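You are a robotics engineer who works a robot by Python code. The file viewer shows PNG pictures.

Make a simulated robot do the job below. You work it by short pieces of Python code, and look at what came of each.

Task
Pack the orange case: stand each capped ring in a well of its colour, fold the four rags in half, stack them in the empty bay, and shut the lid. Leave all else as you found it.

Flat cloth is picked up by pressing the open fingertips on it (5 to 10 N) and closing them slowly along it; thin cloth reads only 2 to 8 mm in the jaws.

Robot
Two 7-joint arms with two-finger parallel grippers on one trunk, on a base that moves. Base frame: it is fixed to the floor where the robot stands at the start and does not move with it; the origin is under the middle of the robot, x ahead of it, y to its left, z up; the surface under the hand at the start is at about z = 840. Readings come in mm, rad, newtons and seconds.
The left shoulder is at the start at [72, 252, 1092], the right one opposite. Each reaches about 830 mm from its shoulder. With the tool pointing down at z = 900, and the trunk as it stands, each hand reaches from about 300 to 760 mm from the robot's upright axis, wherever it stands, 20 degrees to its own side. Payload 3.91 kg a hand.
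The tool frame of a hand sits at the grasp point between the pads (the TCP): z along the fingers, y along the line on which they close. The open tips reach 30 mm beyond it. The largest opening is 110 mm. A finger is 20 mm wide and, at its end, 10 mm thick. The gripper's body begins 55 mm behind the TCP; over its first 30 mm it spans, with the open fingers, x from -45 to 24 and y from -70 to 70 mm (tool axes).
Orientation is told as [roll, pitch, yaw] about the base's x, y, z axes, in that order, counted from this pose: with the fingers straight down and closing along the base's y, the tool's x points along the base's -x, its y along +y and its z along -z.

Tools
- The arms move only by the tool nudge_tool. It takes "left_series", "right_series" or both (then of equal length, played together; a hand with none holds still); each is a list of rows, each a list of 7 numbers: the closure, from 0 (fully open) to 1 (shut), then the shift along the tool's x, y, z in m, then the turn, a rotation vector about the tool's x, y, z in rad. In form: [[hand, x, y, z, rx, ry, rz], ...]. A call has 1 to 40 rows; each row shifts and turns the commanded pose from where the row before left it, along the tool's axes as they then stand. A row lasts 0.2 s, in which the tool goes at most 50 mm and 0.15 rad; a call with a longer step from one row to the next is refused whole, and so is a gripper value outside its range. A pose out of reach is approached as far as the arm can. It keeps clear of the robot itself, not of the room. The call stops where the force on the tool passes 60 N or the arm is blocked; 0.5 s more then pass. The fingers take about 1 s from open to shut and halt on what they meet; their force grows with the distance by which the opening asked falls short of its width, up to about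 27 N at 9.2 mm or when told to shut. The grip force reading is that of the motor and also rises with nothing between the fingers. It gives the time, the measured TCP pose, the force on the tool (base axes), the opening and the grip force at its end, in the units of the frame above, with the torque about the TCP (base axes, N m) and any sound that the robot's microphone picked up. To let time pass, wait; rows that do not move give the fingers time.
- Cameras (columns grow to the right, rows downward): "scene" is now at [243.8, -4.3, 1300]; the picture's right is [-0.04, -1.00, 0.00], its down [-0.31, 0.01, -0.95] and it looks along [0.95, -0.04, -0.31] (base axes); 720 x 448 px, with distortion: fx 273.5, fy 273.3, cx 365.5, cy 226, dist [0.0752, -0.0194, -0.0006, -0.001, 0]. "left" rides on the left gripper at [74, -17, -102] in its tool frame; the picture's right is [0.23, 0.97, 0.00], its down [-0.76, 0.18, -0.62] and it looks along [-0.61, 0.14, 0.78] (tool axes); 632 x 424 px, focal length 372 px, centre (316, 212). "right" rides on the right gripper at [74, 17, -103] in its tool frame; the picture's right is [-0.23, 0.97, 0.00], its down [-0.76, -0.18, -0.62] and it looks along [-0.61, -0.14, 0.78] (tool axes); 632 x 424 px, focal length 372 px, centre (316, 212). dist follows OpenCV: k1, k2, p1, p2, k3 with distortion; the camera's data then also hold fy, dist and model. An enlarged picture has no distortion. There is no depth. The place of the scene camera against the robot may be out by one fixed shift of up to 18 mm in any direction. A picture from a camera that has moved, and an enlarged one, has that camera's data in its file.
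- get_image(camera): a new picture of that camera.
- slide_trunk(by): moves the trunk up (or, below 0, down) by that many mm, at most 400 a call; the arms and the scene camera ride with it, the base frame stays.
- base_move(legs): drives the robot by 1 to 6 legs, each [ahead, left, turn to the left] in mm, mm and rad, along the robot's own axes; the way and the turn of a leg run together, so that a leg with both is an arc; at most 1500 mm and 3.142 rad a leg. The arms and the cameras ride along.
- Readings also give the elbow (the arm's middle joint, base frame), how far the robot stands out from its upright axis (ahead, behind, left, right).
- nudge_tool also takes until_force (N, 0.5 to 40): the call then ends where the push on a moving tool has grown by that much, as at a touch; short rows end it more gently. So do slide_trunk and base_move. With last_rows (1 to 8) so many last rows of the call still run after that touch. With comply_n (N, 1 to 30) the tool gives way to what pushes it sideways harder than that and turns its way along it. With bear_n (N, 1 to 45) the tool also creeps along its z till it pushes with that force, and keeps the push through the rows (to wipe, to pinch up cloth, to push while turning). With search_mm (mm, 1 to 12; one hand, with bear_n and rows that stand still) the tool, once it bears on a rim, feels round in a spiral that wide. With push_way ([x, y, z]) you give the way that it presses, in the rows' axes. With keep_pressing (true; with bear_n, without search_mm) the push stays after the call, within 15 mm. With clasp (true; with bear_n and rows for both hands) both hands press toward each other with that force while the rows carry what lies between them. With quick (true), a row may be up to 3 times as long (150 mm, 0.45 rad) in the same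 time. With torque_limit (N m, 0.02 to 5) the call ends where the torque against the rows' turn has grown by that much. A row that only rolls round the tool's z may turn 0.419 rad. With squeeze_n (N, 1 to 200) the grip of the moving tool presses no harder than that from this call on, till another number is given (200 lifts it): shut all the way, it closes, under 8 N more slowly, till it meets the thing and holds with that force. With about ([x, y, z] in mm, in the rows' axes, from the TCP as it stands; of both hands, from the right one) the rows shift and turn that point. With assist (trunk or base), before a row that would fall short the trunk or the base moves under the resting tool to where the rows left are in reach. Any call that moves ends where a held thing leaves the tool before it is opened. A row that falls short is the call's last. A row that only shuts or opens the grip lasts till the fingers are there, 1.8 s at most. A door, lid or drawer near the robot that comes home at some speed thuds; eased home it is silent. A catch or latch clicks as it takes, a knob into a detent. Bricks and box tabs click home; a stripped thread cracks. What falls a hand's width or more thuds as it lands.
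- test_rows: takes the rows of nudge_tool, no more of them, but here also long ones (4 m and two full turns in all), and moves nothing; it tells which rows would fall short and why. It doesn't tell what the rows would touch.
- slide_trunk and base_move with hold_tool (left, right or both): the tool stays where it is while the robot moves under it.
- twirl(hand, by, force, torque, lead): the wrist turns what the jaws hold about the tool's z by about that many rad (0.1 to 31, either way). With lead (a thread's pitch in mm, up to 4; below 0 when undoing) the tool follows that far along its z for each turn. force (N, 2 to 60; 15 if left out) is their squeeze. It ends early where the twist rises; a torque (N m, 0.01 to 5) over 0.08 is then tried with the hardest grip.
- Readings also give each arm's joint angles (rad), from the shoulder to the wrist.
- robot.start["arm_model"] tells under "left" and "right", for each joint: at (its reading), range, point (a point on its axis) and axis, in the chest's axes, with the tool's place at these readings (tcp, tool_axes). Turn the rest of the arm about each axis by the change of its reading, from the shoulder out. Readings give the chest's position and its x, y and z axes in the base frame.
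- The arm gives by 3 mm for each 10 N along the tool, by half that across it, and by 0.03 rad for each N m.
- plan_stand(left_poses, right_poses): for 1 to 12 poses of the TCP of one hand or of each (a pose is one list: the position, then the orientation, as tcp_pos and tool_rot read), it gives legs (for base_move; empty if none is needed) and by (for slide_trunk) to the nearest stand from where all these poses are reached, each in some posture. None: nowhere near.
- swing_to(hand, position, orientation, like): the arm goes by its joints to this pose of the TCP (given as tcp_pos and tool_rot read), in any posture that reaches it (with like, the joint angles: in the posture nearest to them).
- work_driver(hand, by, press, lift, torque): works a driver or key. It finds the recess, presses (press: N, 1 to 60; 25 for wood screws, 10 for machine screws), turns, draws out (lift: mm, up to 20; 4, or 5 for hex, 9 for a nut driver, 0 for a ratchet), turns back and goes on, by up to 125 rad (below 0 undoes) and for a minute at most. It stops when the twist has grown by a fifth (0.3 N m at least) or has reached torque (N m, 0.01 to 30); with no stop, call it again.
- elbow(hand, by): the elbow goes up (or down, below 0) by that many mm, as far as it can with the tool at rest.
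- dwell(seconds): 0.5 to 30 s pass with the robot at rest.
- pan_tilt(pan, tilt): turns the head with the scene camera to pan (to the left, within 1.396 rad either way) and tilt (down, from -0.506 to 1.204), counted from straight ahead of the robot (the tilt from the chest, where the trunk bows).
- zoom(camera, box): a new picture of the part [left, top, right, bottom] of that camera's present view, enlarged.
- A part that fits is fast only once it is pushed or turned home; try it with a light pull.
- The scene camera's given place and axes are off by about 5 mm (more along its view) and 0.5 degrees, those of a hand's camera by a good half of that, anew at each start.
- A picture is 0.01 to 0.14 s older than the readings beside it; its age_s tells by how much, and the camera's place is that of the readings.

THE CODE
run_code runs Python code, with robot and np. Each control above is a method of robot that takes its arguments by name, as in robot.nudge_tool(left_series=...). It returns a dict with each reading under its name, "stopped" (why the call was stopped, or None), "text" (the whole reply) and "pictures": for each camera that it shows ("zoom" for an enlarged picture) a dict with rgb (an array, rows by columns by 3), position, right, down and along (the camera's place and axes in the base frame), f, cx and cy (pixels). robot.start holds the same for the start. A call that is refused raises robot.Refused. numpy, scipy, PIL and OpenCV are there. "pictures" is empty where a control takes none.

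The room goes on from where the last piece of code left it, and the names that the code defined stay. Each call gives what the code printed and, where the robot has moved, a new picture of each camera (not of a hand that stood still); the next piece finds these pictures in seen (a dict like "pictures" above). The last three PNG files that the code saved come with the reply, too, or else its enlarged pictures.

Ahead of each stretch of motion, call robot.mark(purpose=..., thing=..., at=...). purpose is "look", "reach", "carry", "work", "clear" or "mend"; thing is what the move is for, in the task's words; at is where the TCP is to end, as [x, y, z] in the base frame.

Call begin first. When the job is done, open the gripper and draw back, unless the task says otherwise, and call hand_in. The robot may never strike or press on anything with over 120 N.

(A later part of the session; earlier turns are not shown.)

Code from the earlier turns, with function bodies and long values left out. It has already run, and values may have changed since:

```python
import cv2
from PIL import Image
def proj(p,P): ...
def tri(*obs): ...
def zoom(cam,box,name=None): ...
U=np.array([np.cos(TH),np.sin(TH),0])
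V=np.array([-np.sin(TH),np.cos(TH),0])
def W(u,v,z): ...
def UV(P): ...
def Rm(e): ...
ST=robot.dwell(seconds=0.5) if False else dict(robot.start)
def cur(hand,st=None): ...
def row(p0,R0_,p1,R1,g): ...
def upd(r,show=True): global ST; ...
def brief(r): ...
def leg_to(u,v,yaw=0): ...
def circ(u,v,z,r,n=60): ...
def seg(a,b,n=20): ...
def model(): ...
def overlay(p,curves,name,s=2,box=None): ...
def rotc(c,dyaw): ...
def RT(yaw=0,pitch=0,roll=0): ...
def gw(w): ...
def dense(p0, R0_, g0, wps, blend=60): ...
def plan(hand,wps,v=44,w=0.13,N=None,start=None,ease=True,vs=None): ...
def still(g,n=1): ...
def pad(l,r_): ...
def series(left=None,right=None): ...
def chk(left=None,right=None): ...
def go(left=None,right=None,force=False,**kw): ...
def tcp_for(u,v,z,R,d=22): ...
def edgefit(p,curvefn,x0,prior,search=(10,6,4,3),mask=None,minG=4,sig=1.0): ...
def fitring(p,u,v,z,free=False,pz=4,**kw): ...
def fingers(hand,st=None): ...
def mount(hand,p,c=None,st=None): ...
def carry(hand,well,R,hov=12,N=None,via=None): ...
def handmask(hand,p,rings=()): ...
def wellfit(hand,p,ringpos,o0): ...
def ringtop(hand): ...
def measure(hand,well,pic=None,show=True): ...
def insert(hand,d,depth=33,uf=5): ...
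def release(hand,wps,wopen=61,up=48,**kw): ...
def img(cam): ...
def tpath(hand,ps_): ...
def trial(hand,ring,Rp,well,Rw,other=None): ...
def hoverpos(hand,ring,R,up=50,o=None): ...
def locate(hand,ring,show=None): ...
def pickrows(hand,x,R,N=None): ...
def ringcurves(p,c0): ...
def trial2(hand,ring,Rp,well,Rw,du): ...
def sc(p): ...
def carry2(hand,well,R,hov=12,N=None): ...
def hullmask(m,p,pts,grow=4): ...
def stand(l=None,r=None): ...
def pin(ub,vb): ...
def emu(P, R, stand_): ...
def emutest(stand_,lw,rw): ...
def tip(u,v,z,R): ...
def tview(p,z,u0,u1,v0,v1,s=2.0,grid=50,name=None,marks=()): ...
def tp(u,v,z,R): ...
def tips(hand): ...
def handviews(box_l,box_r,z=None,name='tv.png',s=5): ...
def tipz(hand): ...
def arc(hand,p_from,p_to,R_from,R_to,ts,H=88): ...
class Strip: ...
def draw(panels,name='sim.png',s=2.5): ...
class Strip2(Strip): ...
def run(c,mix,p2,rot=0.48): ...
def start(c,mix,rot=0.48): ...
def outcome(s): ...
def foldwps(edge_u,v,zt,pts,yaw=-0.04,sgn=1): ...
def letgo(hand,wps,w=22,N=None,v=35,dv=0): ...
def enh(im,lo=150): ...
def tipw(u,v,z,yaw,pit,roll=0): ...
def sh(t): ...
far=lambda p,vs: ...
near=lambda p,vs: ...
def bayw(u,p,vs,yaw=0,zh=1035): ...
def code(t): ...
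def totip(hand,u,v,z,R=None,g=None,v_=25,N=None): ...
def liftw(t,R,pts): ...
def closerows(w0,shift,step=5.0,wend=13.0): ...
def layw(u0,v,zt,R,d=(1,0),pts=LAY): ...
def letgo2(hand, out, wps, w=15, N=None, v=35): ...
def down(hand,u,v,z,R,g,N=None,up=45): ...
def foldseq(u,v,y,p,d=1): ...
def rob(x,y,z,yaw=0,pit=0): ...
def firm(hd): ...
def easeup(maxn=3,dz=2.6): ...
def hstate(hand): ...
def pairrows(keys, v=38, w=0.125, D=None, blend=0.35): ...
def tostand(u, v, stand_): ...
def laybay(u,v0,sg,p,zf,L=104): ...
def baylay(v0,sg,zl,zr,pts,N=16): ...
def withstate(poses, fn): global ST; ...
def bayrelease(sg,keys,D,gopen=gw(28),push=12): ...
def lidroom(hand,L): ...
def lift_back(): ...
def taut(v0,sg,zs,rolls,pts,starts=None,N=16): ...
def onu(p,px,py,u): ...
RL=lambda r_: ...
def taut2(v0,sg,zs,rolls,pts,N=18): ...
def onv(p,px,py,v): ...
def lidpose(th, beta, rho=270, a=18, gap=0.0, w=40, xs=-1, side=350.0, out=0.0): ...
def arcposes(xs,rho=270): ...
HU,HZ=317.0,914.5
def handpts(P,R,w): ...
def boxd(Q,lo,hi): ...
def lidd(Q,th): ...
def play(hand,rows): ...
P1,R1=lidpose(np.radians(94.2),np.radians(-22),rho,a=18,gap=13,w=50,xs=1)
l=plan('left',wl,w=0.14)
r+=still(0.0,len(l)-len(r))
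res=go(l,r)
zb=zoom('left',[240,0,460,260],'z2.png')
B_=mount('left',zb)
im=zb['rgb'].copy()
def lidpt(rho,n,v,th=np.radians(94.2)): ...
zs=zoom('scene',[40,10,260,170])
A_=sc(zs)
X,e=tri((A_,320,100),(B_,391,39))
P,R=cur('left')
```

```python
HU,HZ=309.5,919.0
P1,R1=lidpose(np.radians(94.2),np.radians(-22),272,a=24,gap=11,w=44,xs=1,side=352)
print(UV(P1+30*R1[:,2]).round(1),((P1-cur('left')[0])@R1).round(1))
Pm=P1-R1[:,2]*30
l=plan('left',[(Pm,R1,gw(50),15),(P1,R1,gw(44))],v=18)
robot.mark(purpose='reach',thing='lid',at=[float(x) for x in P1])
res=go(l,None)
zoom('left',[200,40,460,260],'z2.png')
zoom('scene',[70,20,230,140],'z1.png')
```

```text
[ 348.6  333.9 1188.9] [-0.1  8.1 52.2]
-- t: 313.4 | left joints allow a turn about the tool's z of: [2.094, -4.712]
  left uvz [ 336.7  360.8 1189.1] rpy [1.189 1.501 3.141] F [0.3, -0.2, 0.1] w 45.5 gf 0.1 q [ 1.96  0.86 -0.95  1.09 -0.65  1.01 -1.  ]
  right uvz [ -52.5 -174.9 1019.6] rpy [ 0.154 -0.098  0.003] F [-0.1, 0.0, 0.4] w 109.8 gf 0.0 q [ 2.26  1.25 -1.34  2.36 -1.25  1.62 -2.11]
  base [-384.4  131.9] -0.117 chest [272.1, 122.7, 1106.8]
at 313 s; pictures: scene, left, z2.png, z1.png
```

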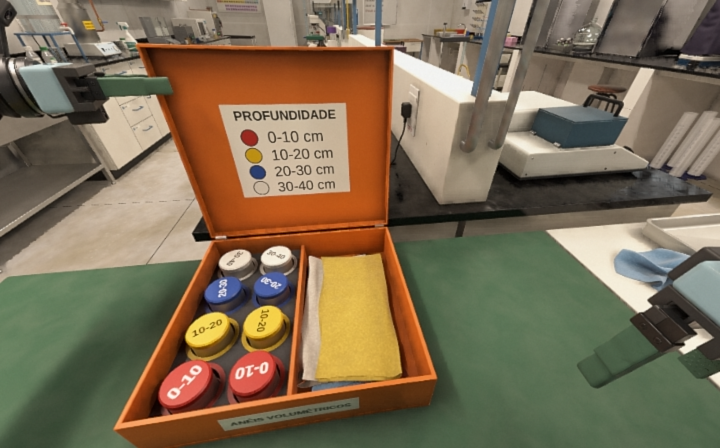

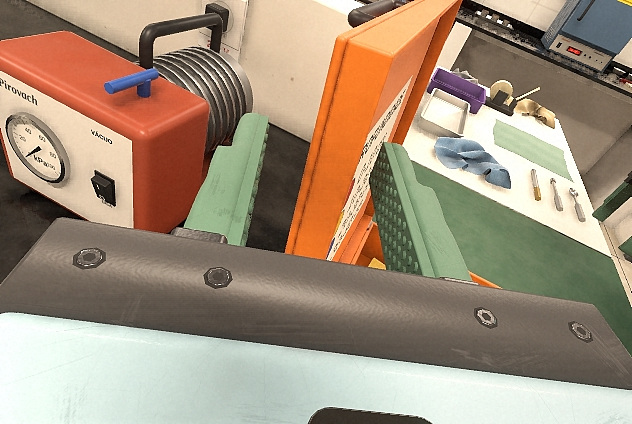

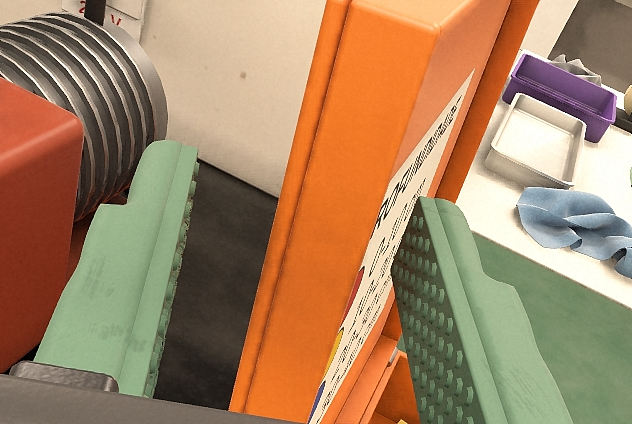

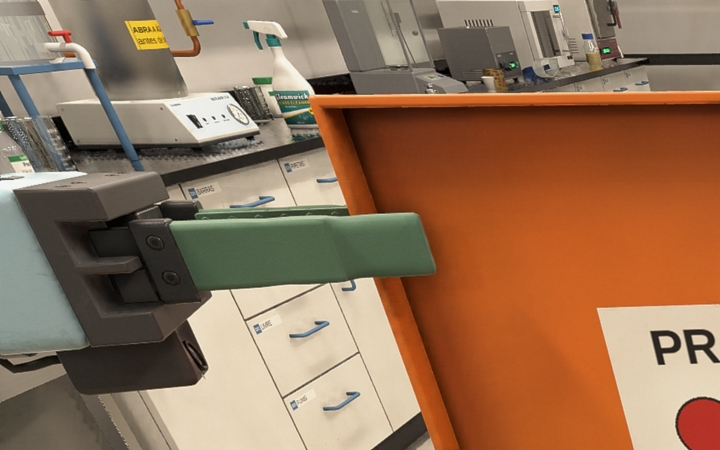

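```python
KF=np.array([[94.2,-22,24,11,44,309.5,919,352],[91,-20.5,24,4,29,309.5,919,352],[75,-12,23,0,28,310.5,919,352],[55,2,22,0,28,312,918.5,351.5],[35,17,21,0,33,313.5,918,351],[20,29,19,0,40,314.5,918,351],[8.5,38,17,0,46,315,918,351]])
ths=[92.8,91,88.3,84.8,80.5,75.5,70,64.5,59,53.5,48,42.5,37,31.5,26.5,22,18,14.7,12,10,8.5]
p,R=cur('left');l=[]
for t in ths:
    k=[np.interp(-t,-KF[:,0],KF[:,j]) for j in range(8)];HU,HZ=k[5],k[6]
    Pn,Rn=lidpose(np.radians(t),np.radians(k[1]),272,a=k[2],gap=k[3],w=k[4],xs=1,side=k[7])
    l.append(row(p,R,Pn,Rn,gw(k[4])));p,R=Pn,Rn
A=np.array(l);print(np.linalg.norm(A[:,1:4],axis=1).max(),np.linalg.norm(A[:,4:],axis=1).max(),chk(l,None))
for (P,R,w) in play('left',l)[-4:]:
    Q=handpts(P,R,w);print(UV(P+30*R[:,2]).round(0),'case %.0f'%boxd(Q,np.array([0,0,840]),np.array([315,350,914])),Q[:,2].min().round(0))
Qr=handpts(*cur('right'),110);print('right hand v max',Qr[:,1].max().round(0),'elbow',UV(np.array(ST['right_elbow'])).round(0))
```

```text
0.025287966459034677 0.12183073063189531 every row is in reach
[ 54. 324. 995.] case 52 966.0
[ 50. 324. 982.] case 40 954.0
[ 48. 324. 973.] case 31 945.0
[ 47. 323. 966.] case 24 938.0
right hand v max -101.0 elbow [-246. -446. 1126.]
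at 313 s; pictures: scene
```

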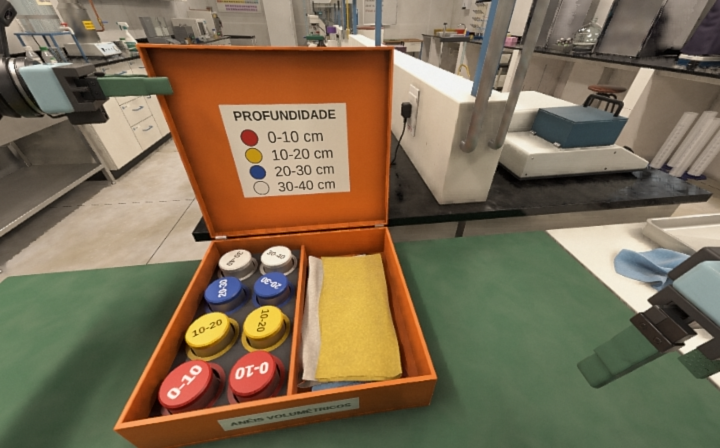

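```python
robot.mark(purpose='work',thing='lid',at=[float(x) for x in Pn])
res=go(l[:4],None,until_force=12)
print(res['stopped'],res['text'][-300:])
F=np.linalg.norm(ST['left_wrist_force'])
if res['stopped'] is None and F<8:
    p,R=cur('left');l2=[]
    for t in [82,78,73,67.5,62,56.5,51,45.5,40,34.5,29.5,24.5,20,16,12.8,10.2,8.5]:
        k=[np.interp(-t,-KF[:,0],KF[:,j]) for j in range(8)];HU,HZ=k[5],k[6]
        Pn,Rn=lidpose(np.radians(t),np.radians(k[1]),272,a=k[2],gap=k[3],w=k[4],xs=1,side=k[7])
        l2.append(row(p,R,Pn,Rn,gw(k[4])));p,R=Pn,Rn
    res=go(l2,None);print(res['stopped'],[x for x in res['text'].split('\n') if 'ound' in x or 'heard' in x])
zoom('left',[170,40,470,260],'z2.png')
zoom('scene',[40,320,240,448],'z1.png')
```

```text
-- t: 315.5 | left joints allow a turn about the tool's z of: [2.094, -4.887]
  left uvz [ 295.8  363.6 1190.7] rpy [-1.838  1.487  0.039] F [3.4, 1.1, 0.7] w 30.2 gf 2.2 q [ 1.86  0.94 -0.85  1.25 -0.59  1.01 -1.14]
  right uvz [ -52.3 -174.6 1019.6] rpy [ 0.154 -0.098  0.003] F [-0.2, 0.0, 0.4] w 109.8 gf 0.0 q [ 2.26  1.25 -1.34  2.36 -1.25  1.62 -2.11]
  base [-384.4  131.9] -0.117 chest [272.5, 122.9, 1106.8]
None 87]
trunk travel left (down, up): [-361.0, 154.0]
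robot x, y, heading: [219.1, 144.8, -0.411]
stands out: [690.0, 300.0, 580.0, 620.0]
chest position: [272.5, 122.9, 1106.8]
chest axes: [[0.7936, -0.3463, -0.5002], [0.3998, 0.9166, -0.0003], [0.4586, -0.1997, 0.8659]]
head pan, tilt: [-0.012, 0.639]
-- t: 319.2 | left joints allow a turn about the tool's z of: [0.873, -5.411]
  left uvz [ 49.9 346.5 982.4] rpy [-0.906  0.145 -0.005] F [0.0, -0.2, -0.3] w 45.0 gf 0.0 q [ 1.25  1.37 -0.63  2.11 -0.9   1.18 -2.39]
  right uvz [ -52.6 -174.9 1019.6] rpy [ 0.154 -0.098  0.003] F [0.0, 0.0, 0.5] w 109.8 gf 0.0 q [ 2.26  1.25 -1.34  2.36 -1.25  1.62 -2.11]
  base [-384.4  131.9] -0.117 chest [272.1, 122.7, 1106.6]
None []
at 319 s; pictures: scene, left, z2.png, z1.png
```

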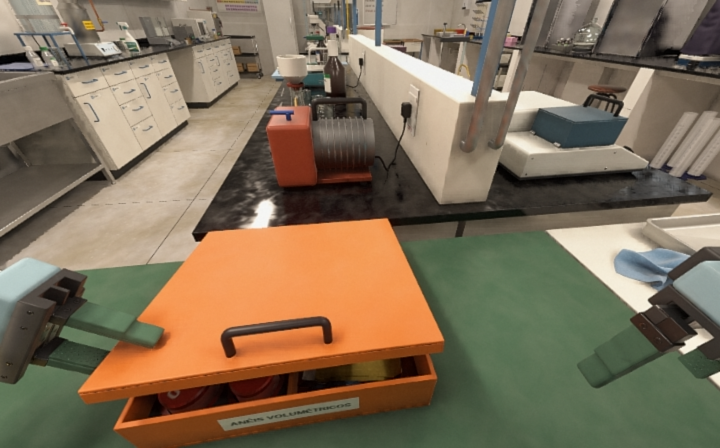

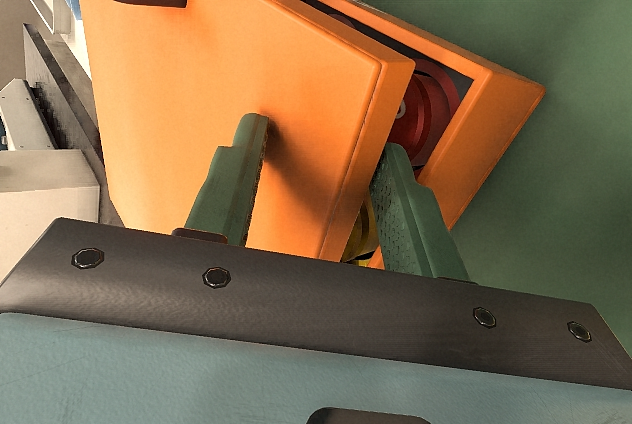

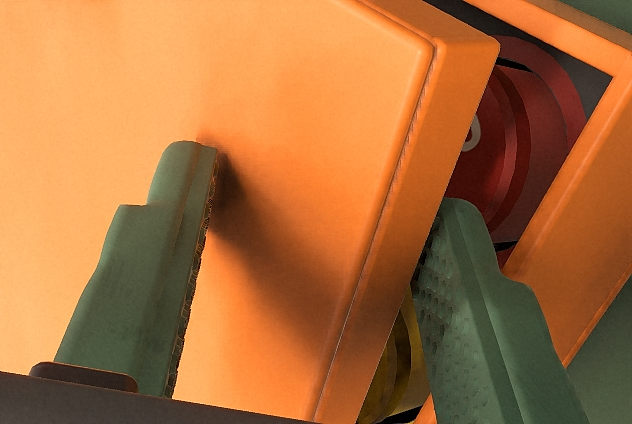

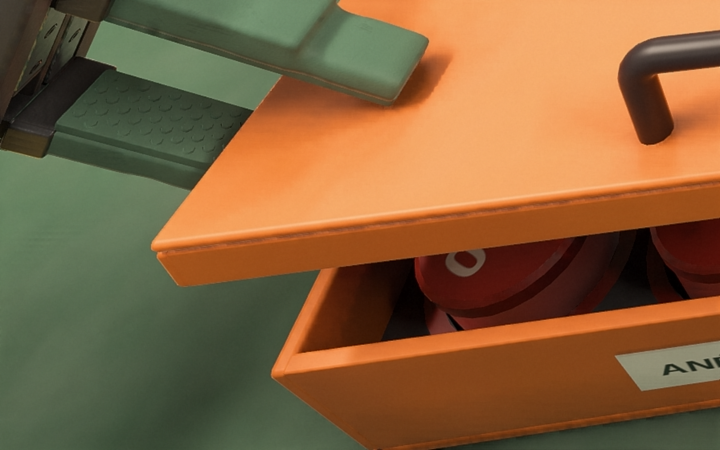

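```python
p,R=cur('left');yp=R[:,1]*np.sign(R[2,1]);print(yp.round(2))
p1=p-yp*8;p2=p-yp*16.5
l=[row(p,R,p1,R,gw(62)),row(p1,R,p2,R,gw(78))];q=p2
for dz in(4,5,5,5,5,5,5,5,4,4,3,3,3,3):
    q2=q+[0,0,-dz]-U*0.22;l.append(row(q,R,q2,R,gw(78)));q=q2
Q=handpts(q,R,78);print('lowest',Q[:,2].min().round(0),chk(l,None))
robot.mark(purpose='work',thing='lid',at=[float(x) for x in p2+[0,0,-50]])
res=go(l,None,until_force=10)
print(res['stopped']);print(res['text'][:400])
zoom('left',[170,40,470,260],'z2.png')
zoom('scene',[40,320,240,448],'z1.png')
```

```text
[-0.07 -0.62  0.78]
lowest 852.0 every row is in reach
-- t: 322.6 | left joints allow a turn about the tool's z of: [0.698, -5.585] | stopped in row 13 (left hand): the force on the tool changed by as much as was asked; the commanded pose now lies on the row's line, as far along as the tool got
  left uvz [ 47.4 356.  928. ] rpy [-0.916  0.141 -0.006] F [0.7, -0.4, 2.3] w 78.5 gf 1.0 q [ 1.11  1.41 -0.67  2.09 -0.91  1.09 -2.56]
  right uvz [ -52.8 -175.  1019.6] rpy [ 0.154 -0.098  0.003] F [-0.1, 0.0, 0.6] w 109.8 gf 0.1 q [ 2.26  1.25 -1.34  2.36 -1.25  1.62 -2.11]
  base [-384.4  131.8] -0.117 chest [272.0, 122.7, 1106.5]
stopped in row 13 (left hand): the force on the tool changed by as much as was asked; the commanded pose now lies on the row's line, as far along as the tool got
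t: 322.6
left_tcp_pos: [697.4, 233.9, 928.0]
left_tool_rot: [-0.916, 0.141, -0.3]
left_wrist_force: [0.7, -0.4, 2.3]
left_torque: [-0.09, 0.14, -0.03]
left_grip_width: 78.5
left_grip_force: 1.0
left_joint angles: [1.107, 1.407, -0.672, 2.091, -0.908, 1.086, -2.56]
left_elbow: [574.1, 621.0, 1047.9]
right_tcp_pos: [447.4, -245.1, 1019.6]
right_tool_rot: [0.154, -0.098, -0.291]
right_wrist_force: [-
at 323 s; pictures: scene, left, z2.png, z1.png
```

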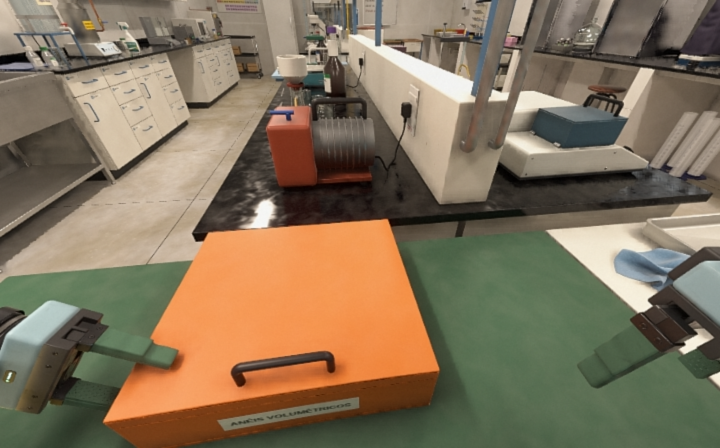

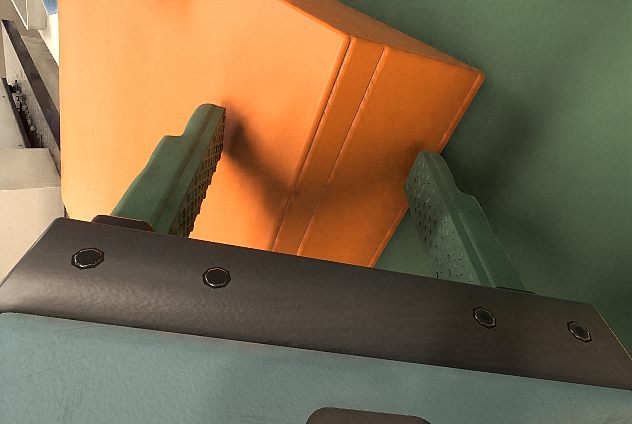

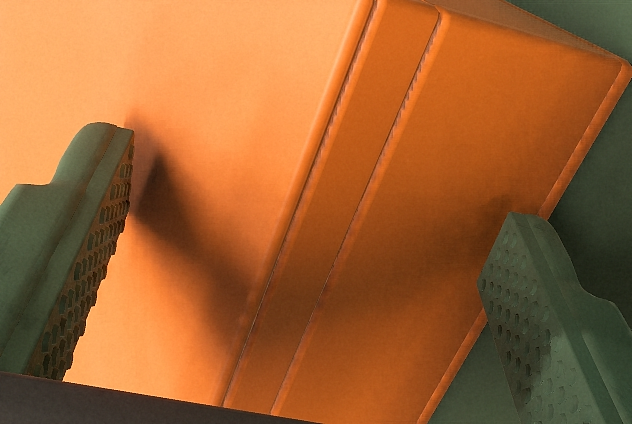

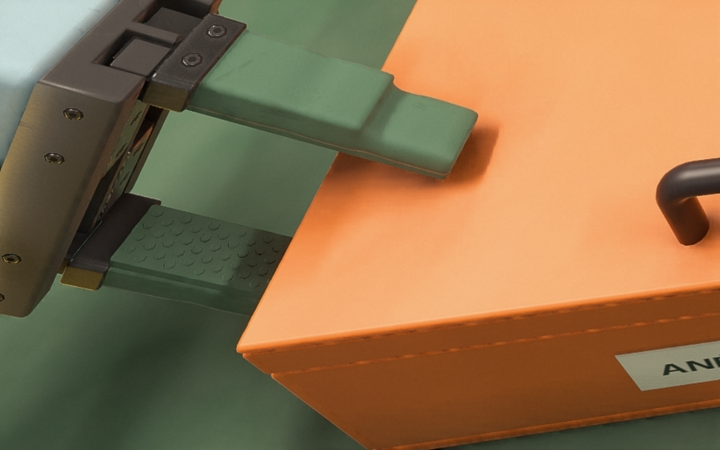

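```python
p,R=cur('left')
Rz_=RT(0,-0.1,-0.55)
l=plan('left',[(p+V*22+[0,0,30],R,gw(84),15),(tp(-35,470,975,Rz_),Rz_,0.0)],vs=[22,40])
for (P,R_,w) in play('left',l):
    Q=handpts(P,R_,w);print('case %.0f low %.0f'%(boxd(Q,np.array([0,0,840]),np.array([317,351,935])),Q[:,2].min()),end='; ')
robot.mark(purpose='clear',thing='lid',at=[float(x) for x in tp(-35,470,975,Rz_)])
res=go(l,None)
zoom('scene',[90,330,290,448],'z1.png')
zoom('scene',[290,320,470,440],'z2.png')
Image.fromarray(img('scene')['rgb']).resize((1440,896),Image.LANCZOS).save('a.png')
```

```text
case 12 low 878; case 25 low 892; case 44 low 904; case 56 low 915; case 75 low 926; case 92 low 935; case 102 low 940; -- t: 324.5 | left joints allow a turn about the tool's z of: [0.175, -6.283]
  left uvz [ -38.4  485.2 1000.8] rpy [-0.544 -0.098  0.001] F [0.3, -0.3, -0.1] w 107.8 gf 0.1 q [ 1.41  2.08 -0.88  2.31 -0.79  1.14 -2.88]
  right uvz [ -52.7 -174.9 1019.5] rpy [ 0.154 -0.098  0.003] F [-0.1, 0.0, 0.8] w 109.8 gf 0.1 q [ 2.26  1.25 -1.34  2.36 -1.25  1.62 -2.11]
  base [-384.4  131.9] -0.117 chest [272.2, 122.7, 1106.4]
at 324 s; pictures: scene, left, z1.png, z2.png, a.png
```

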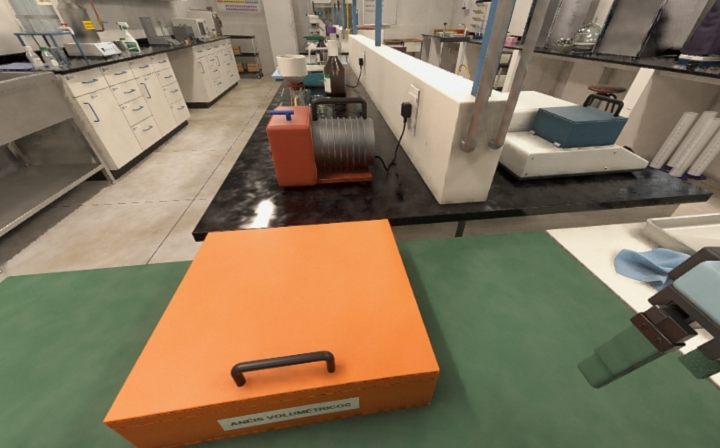

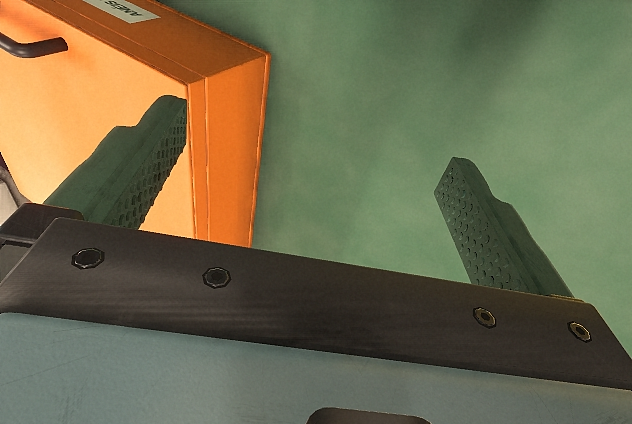

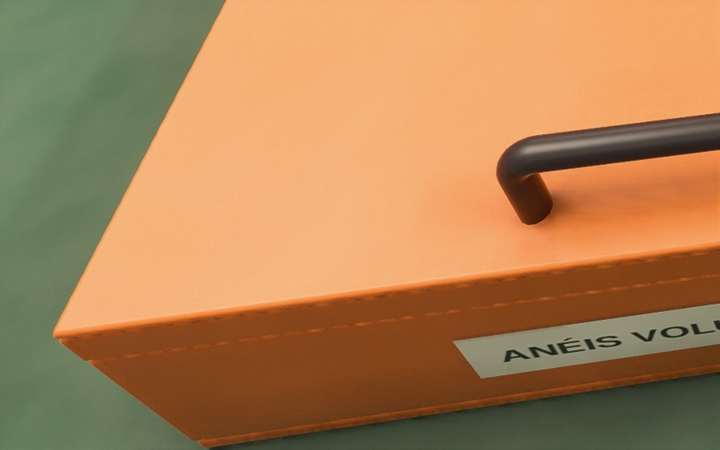

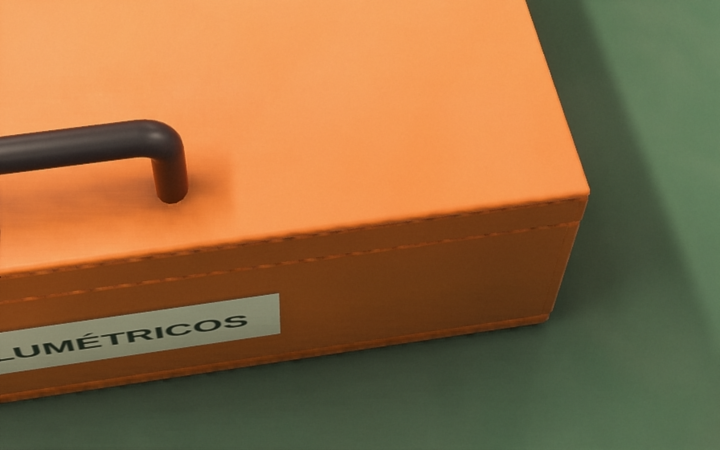

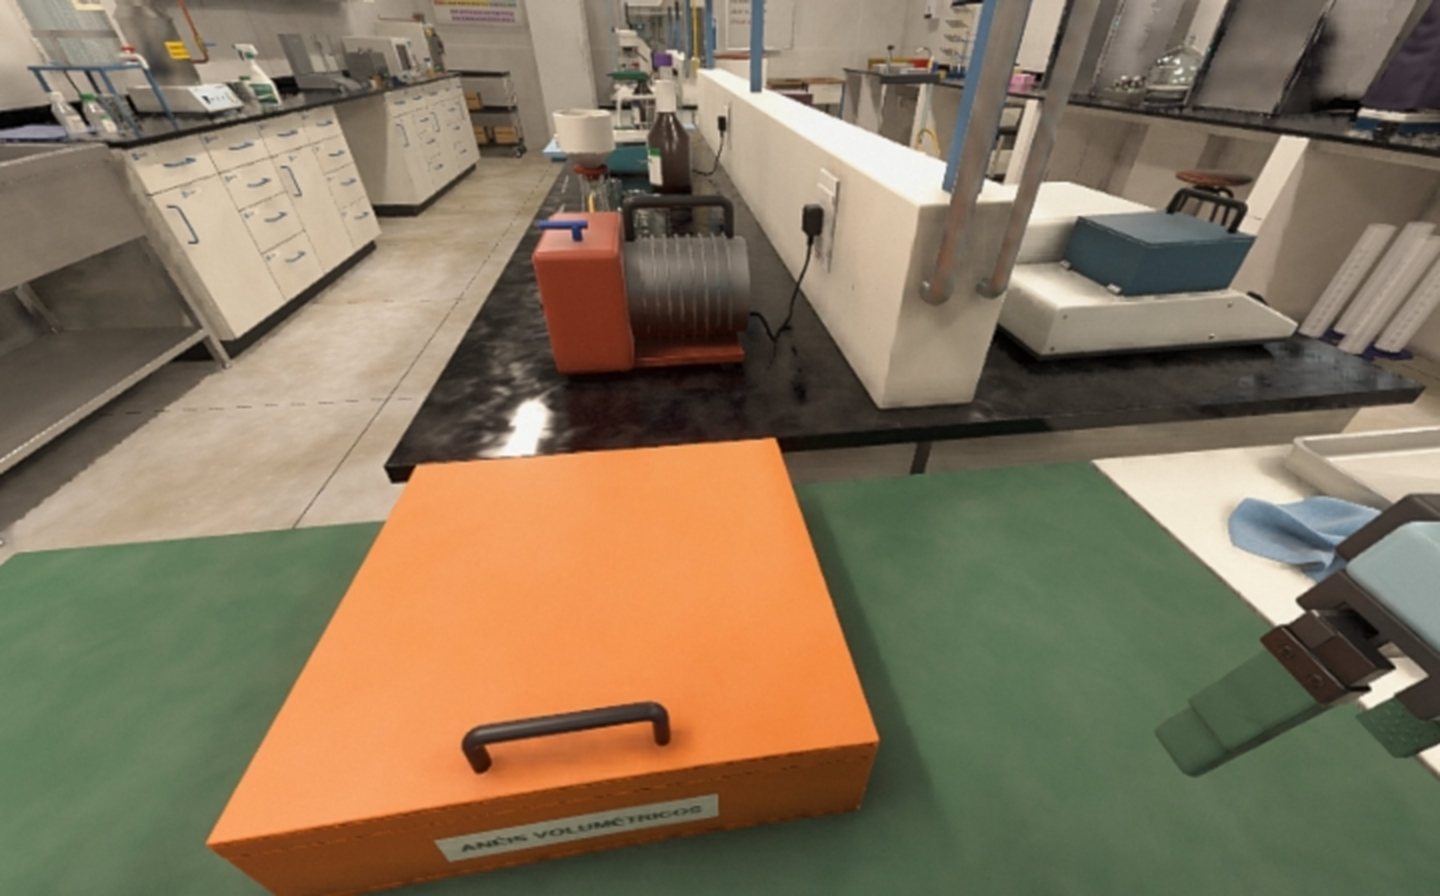

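Request:
hand_in()

```text
Handed in.
```

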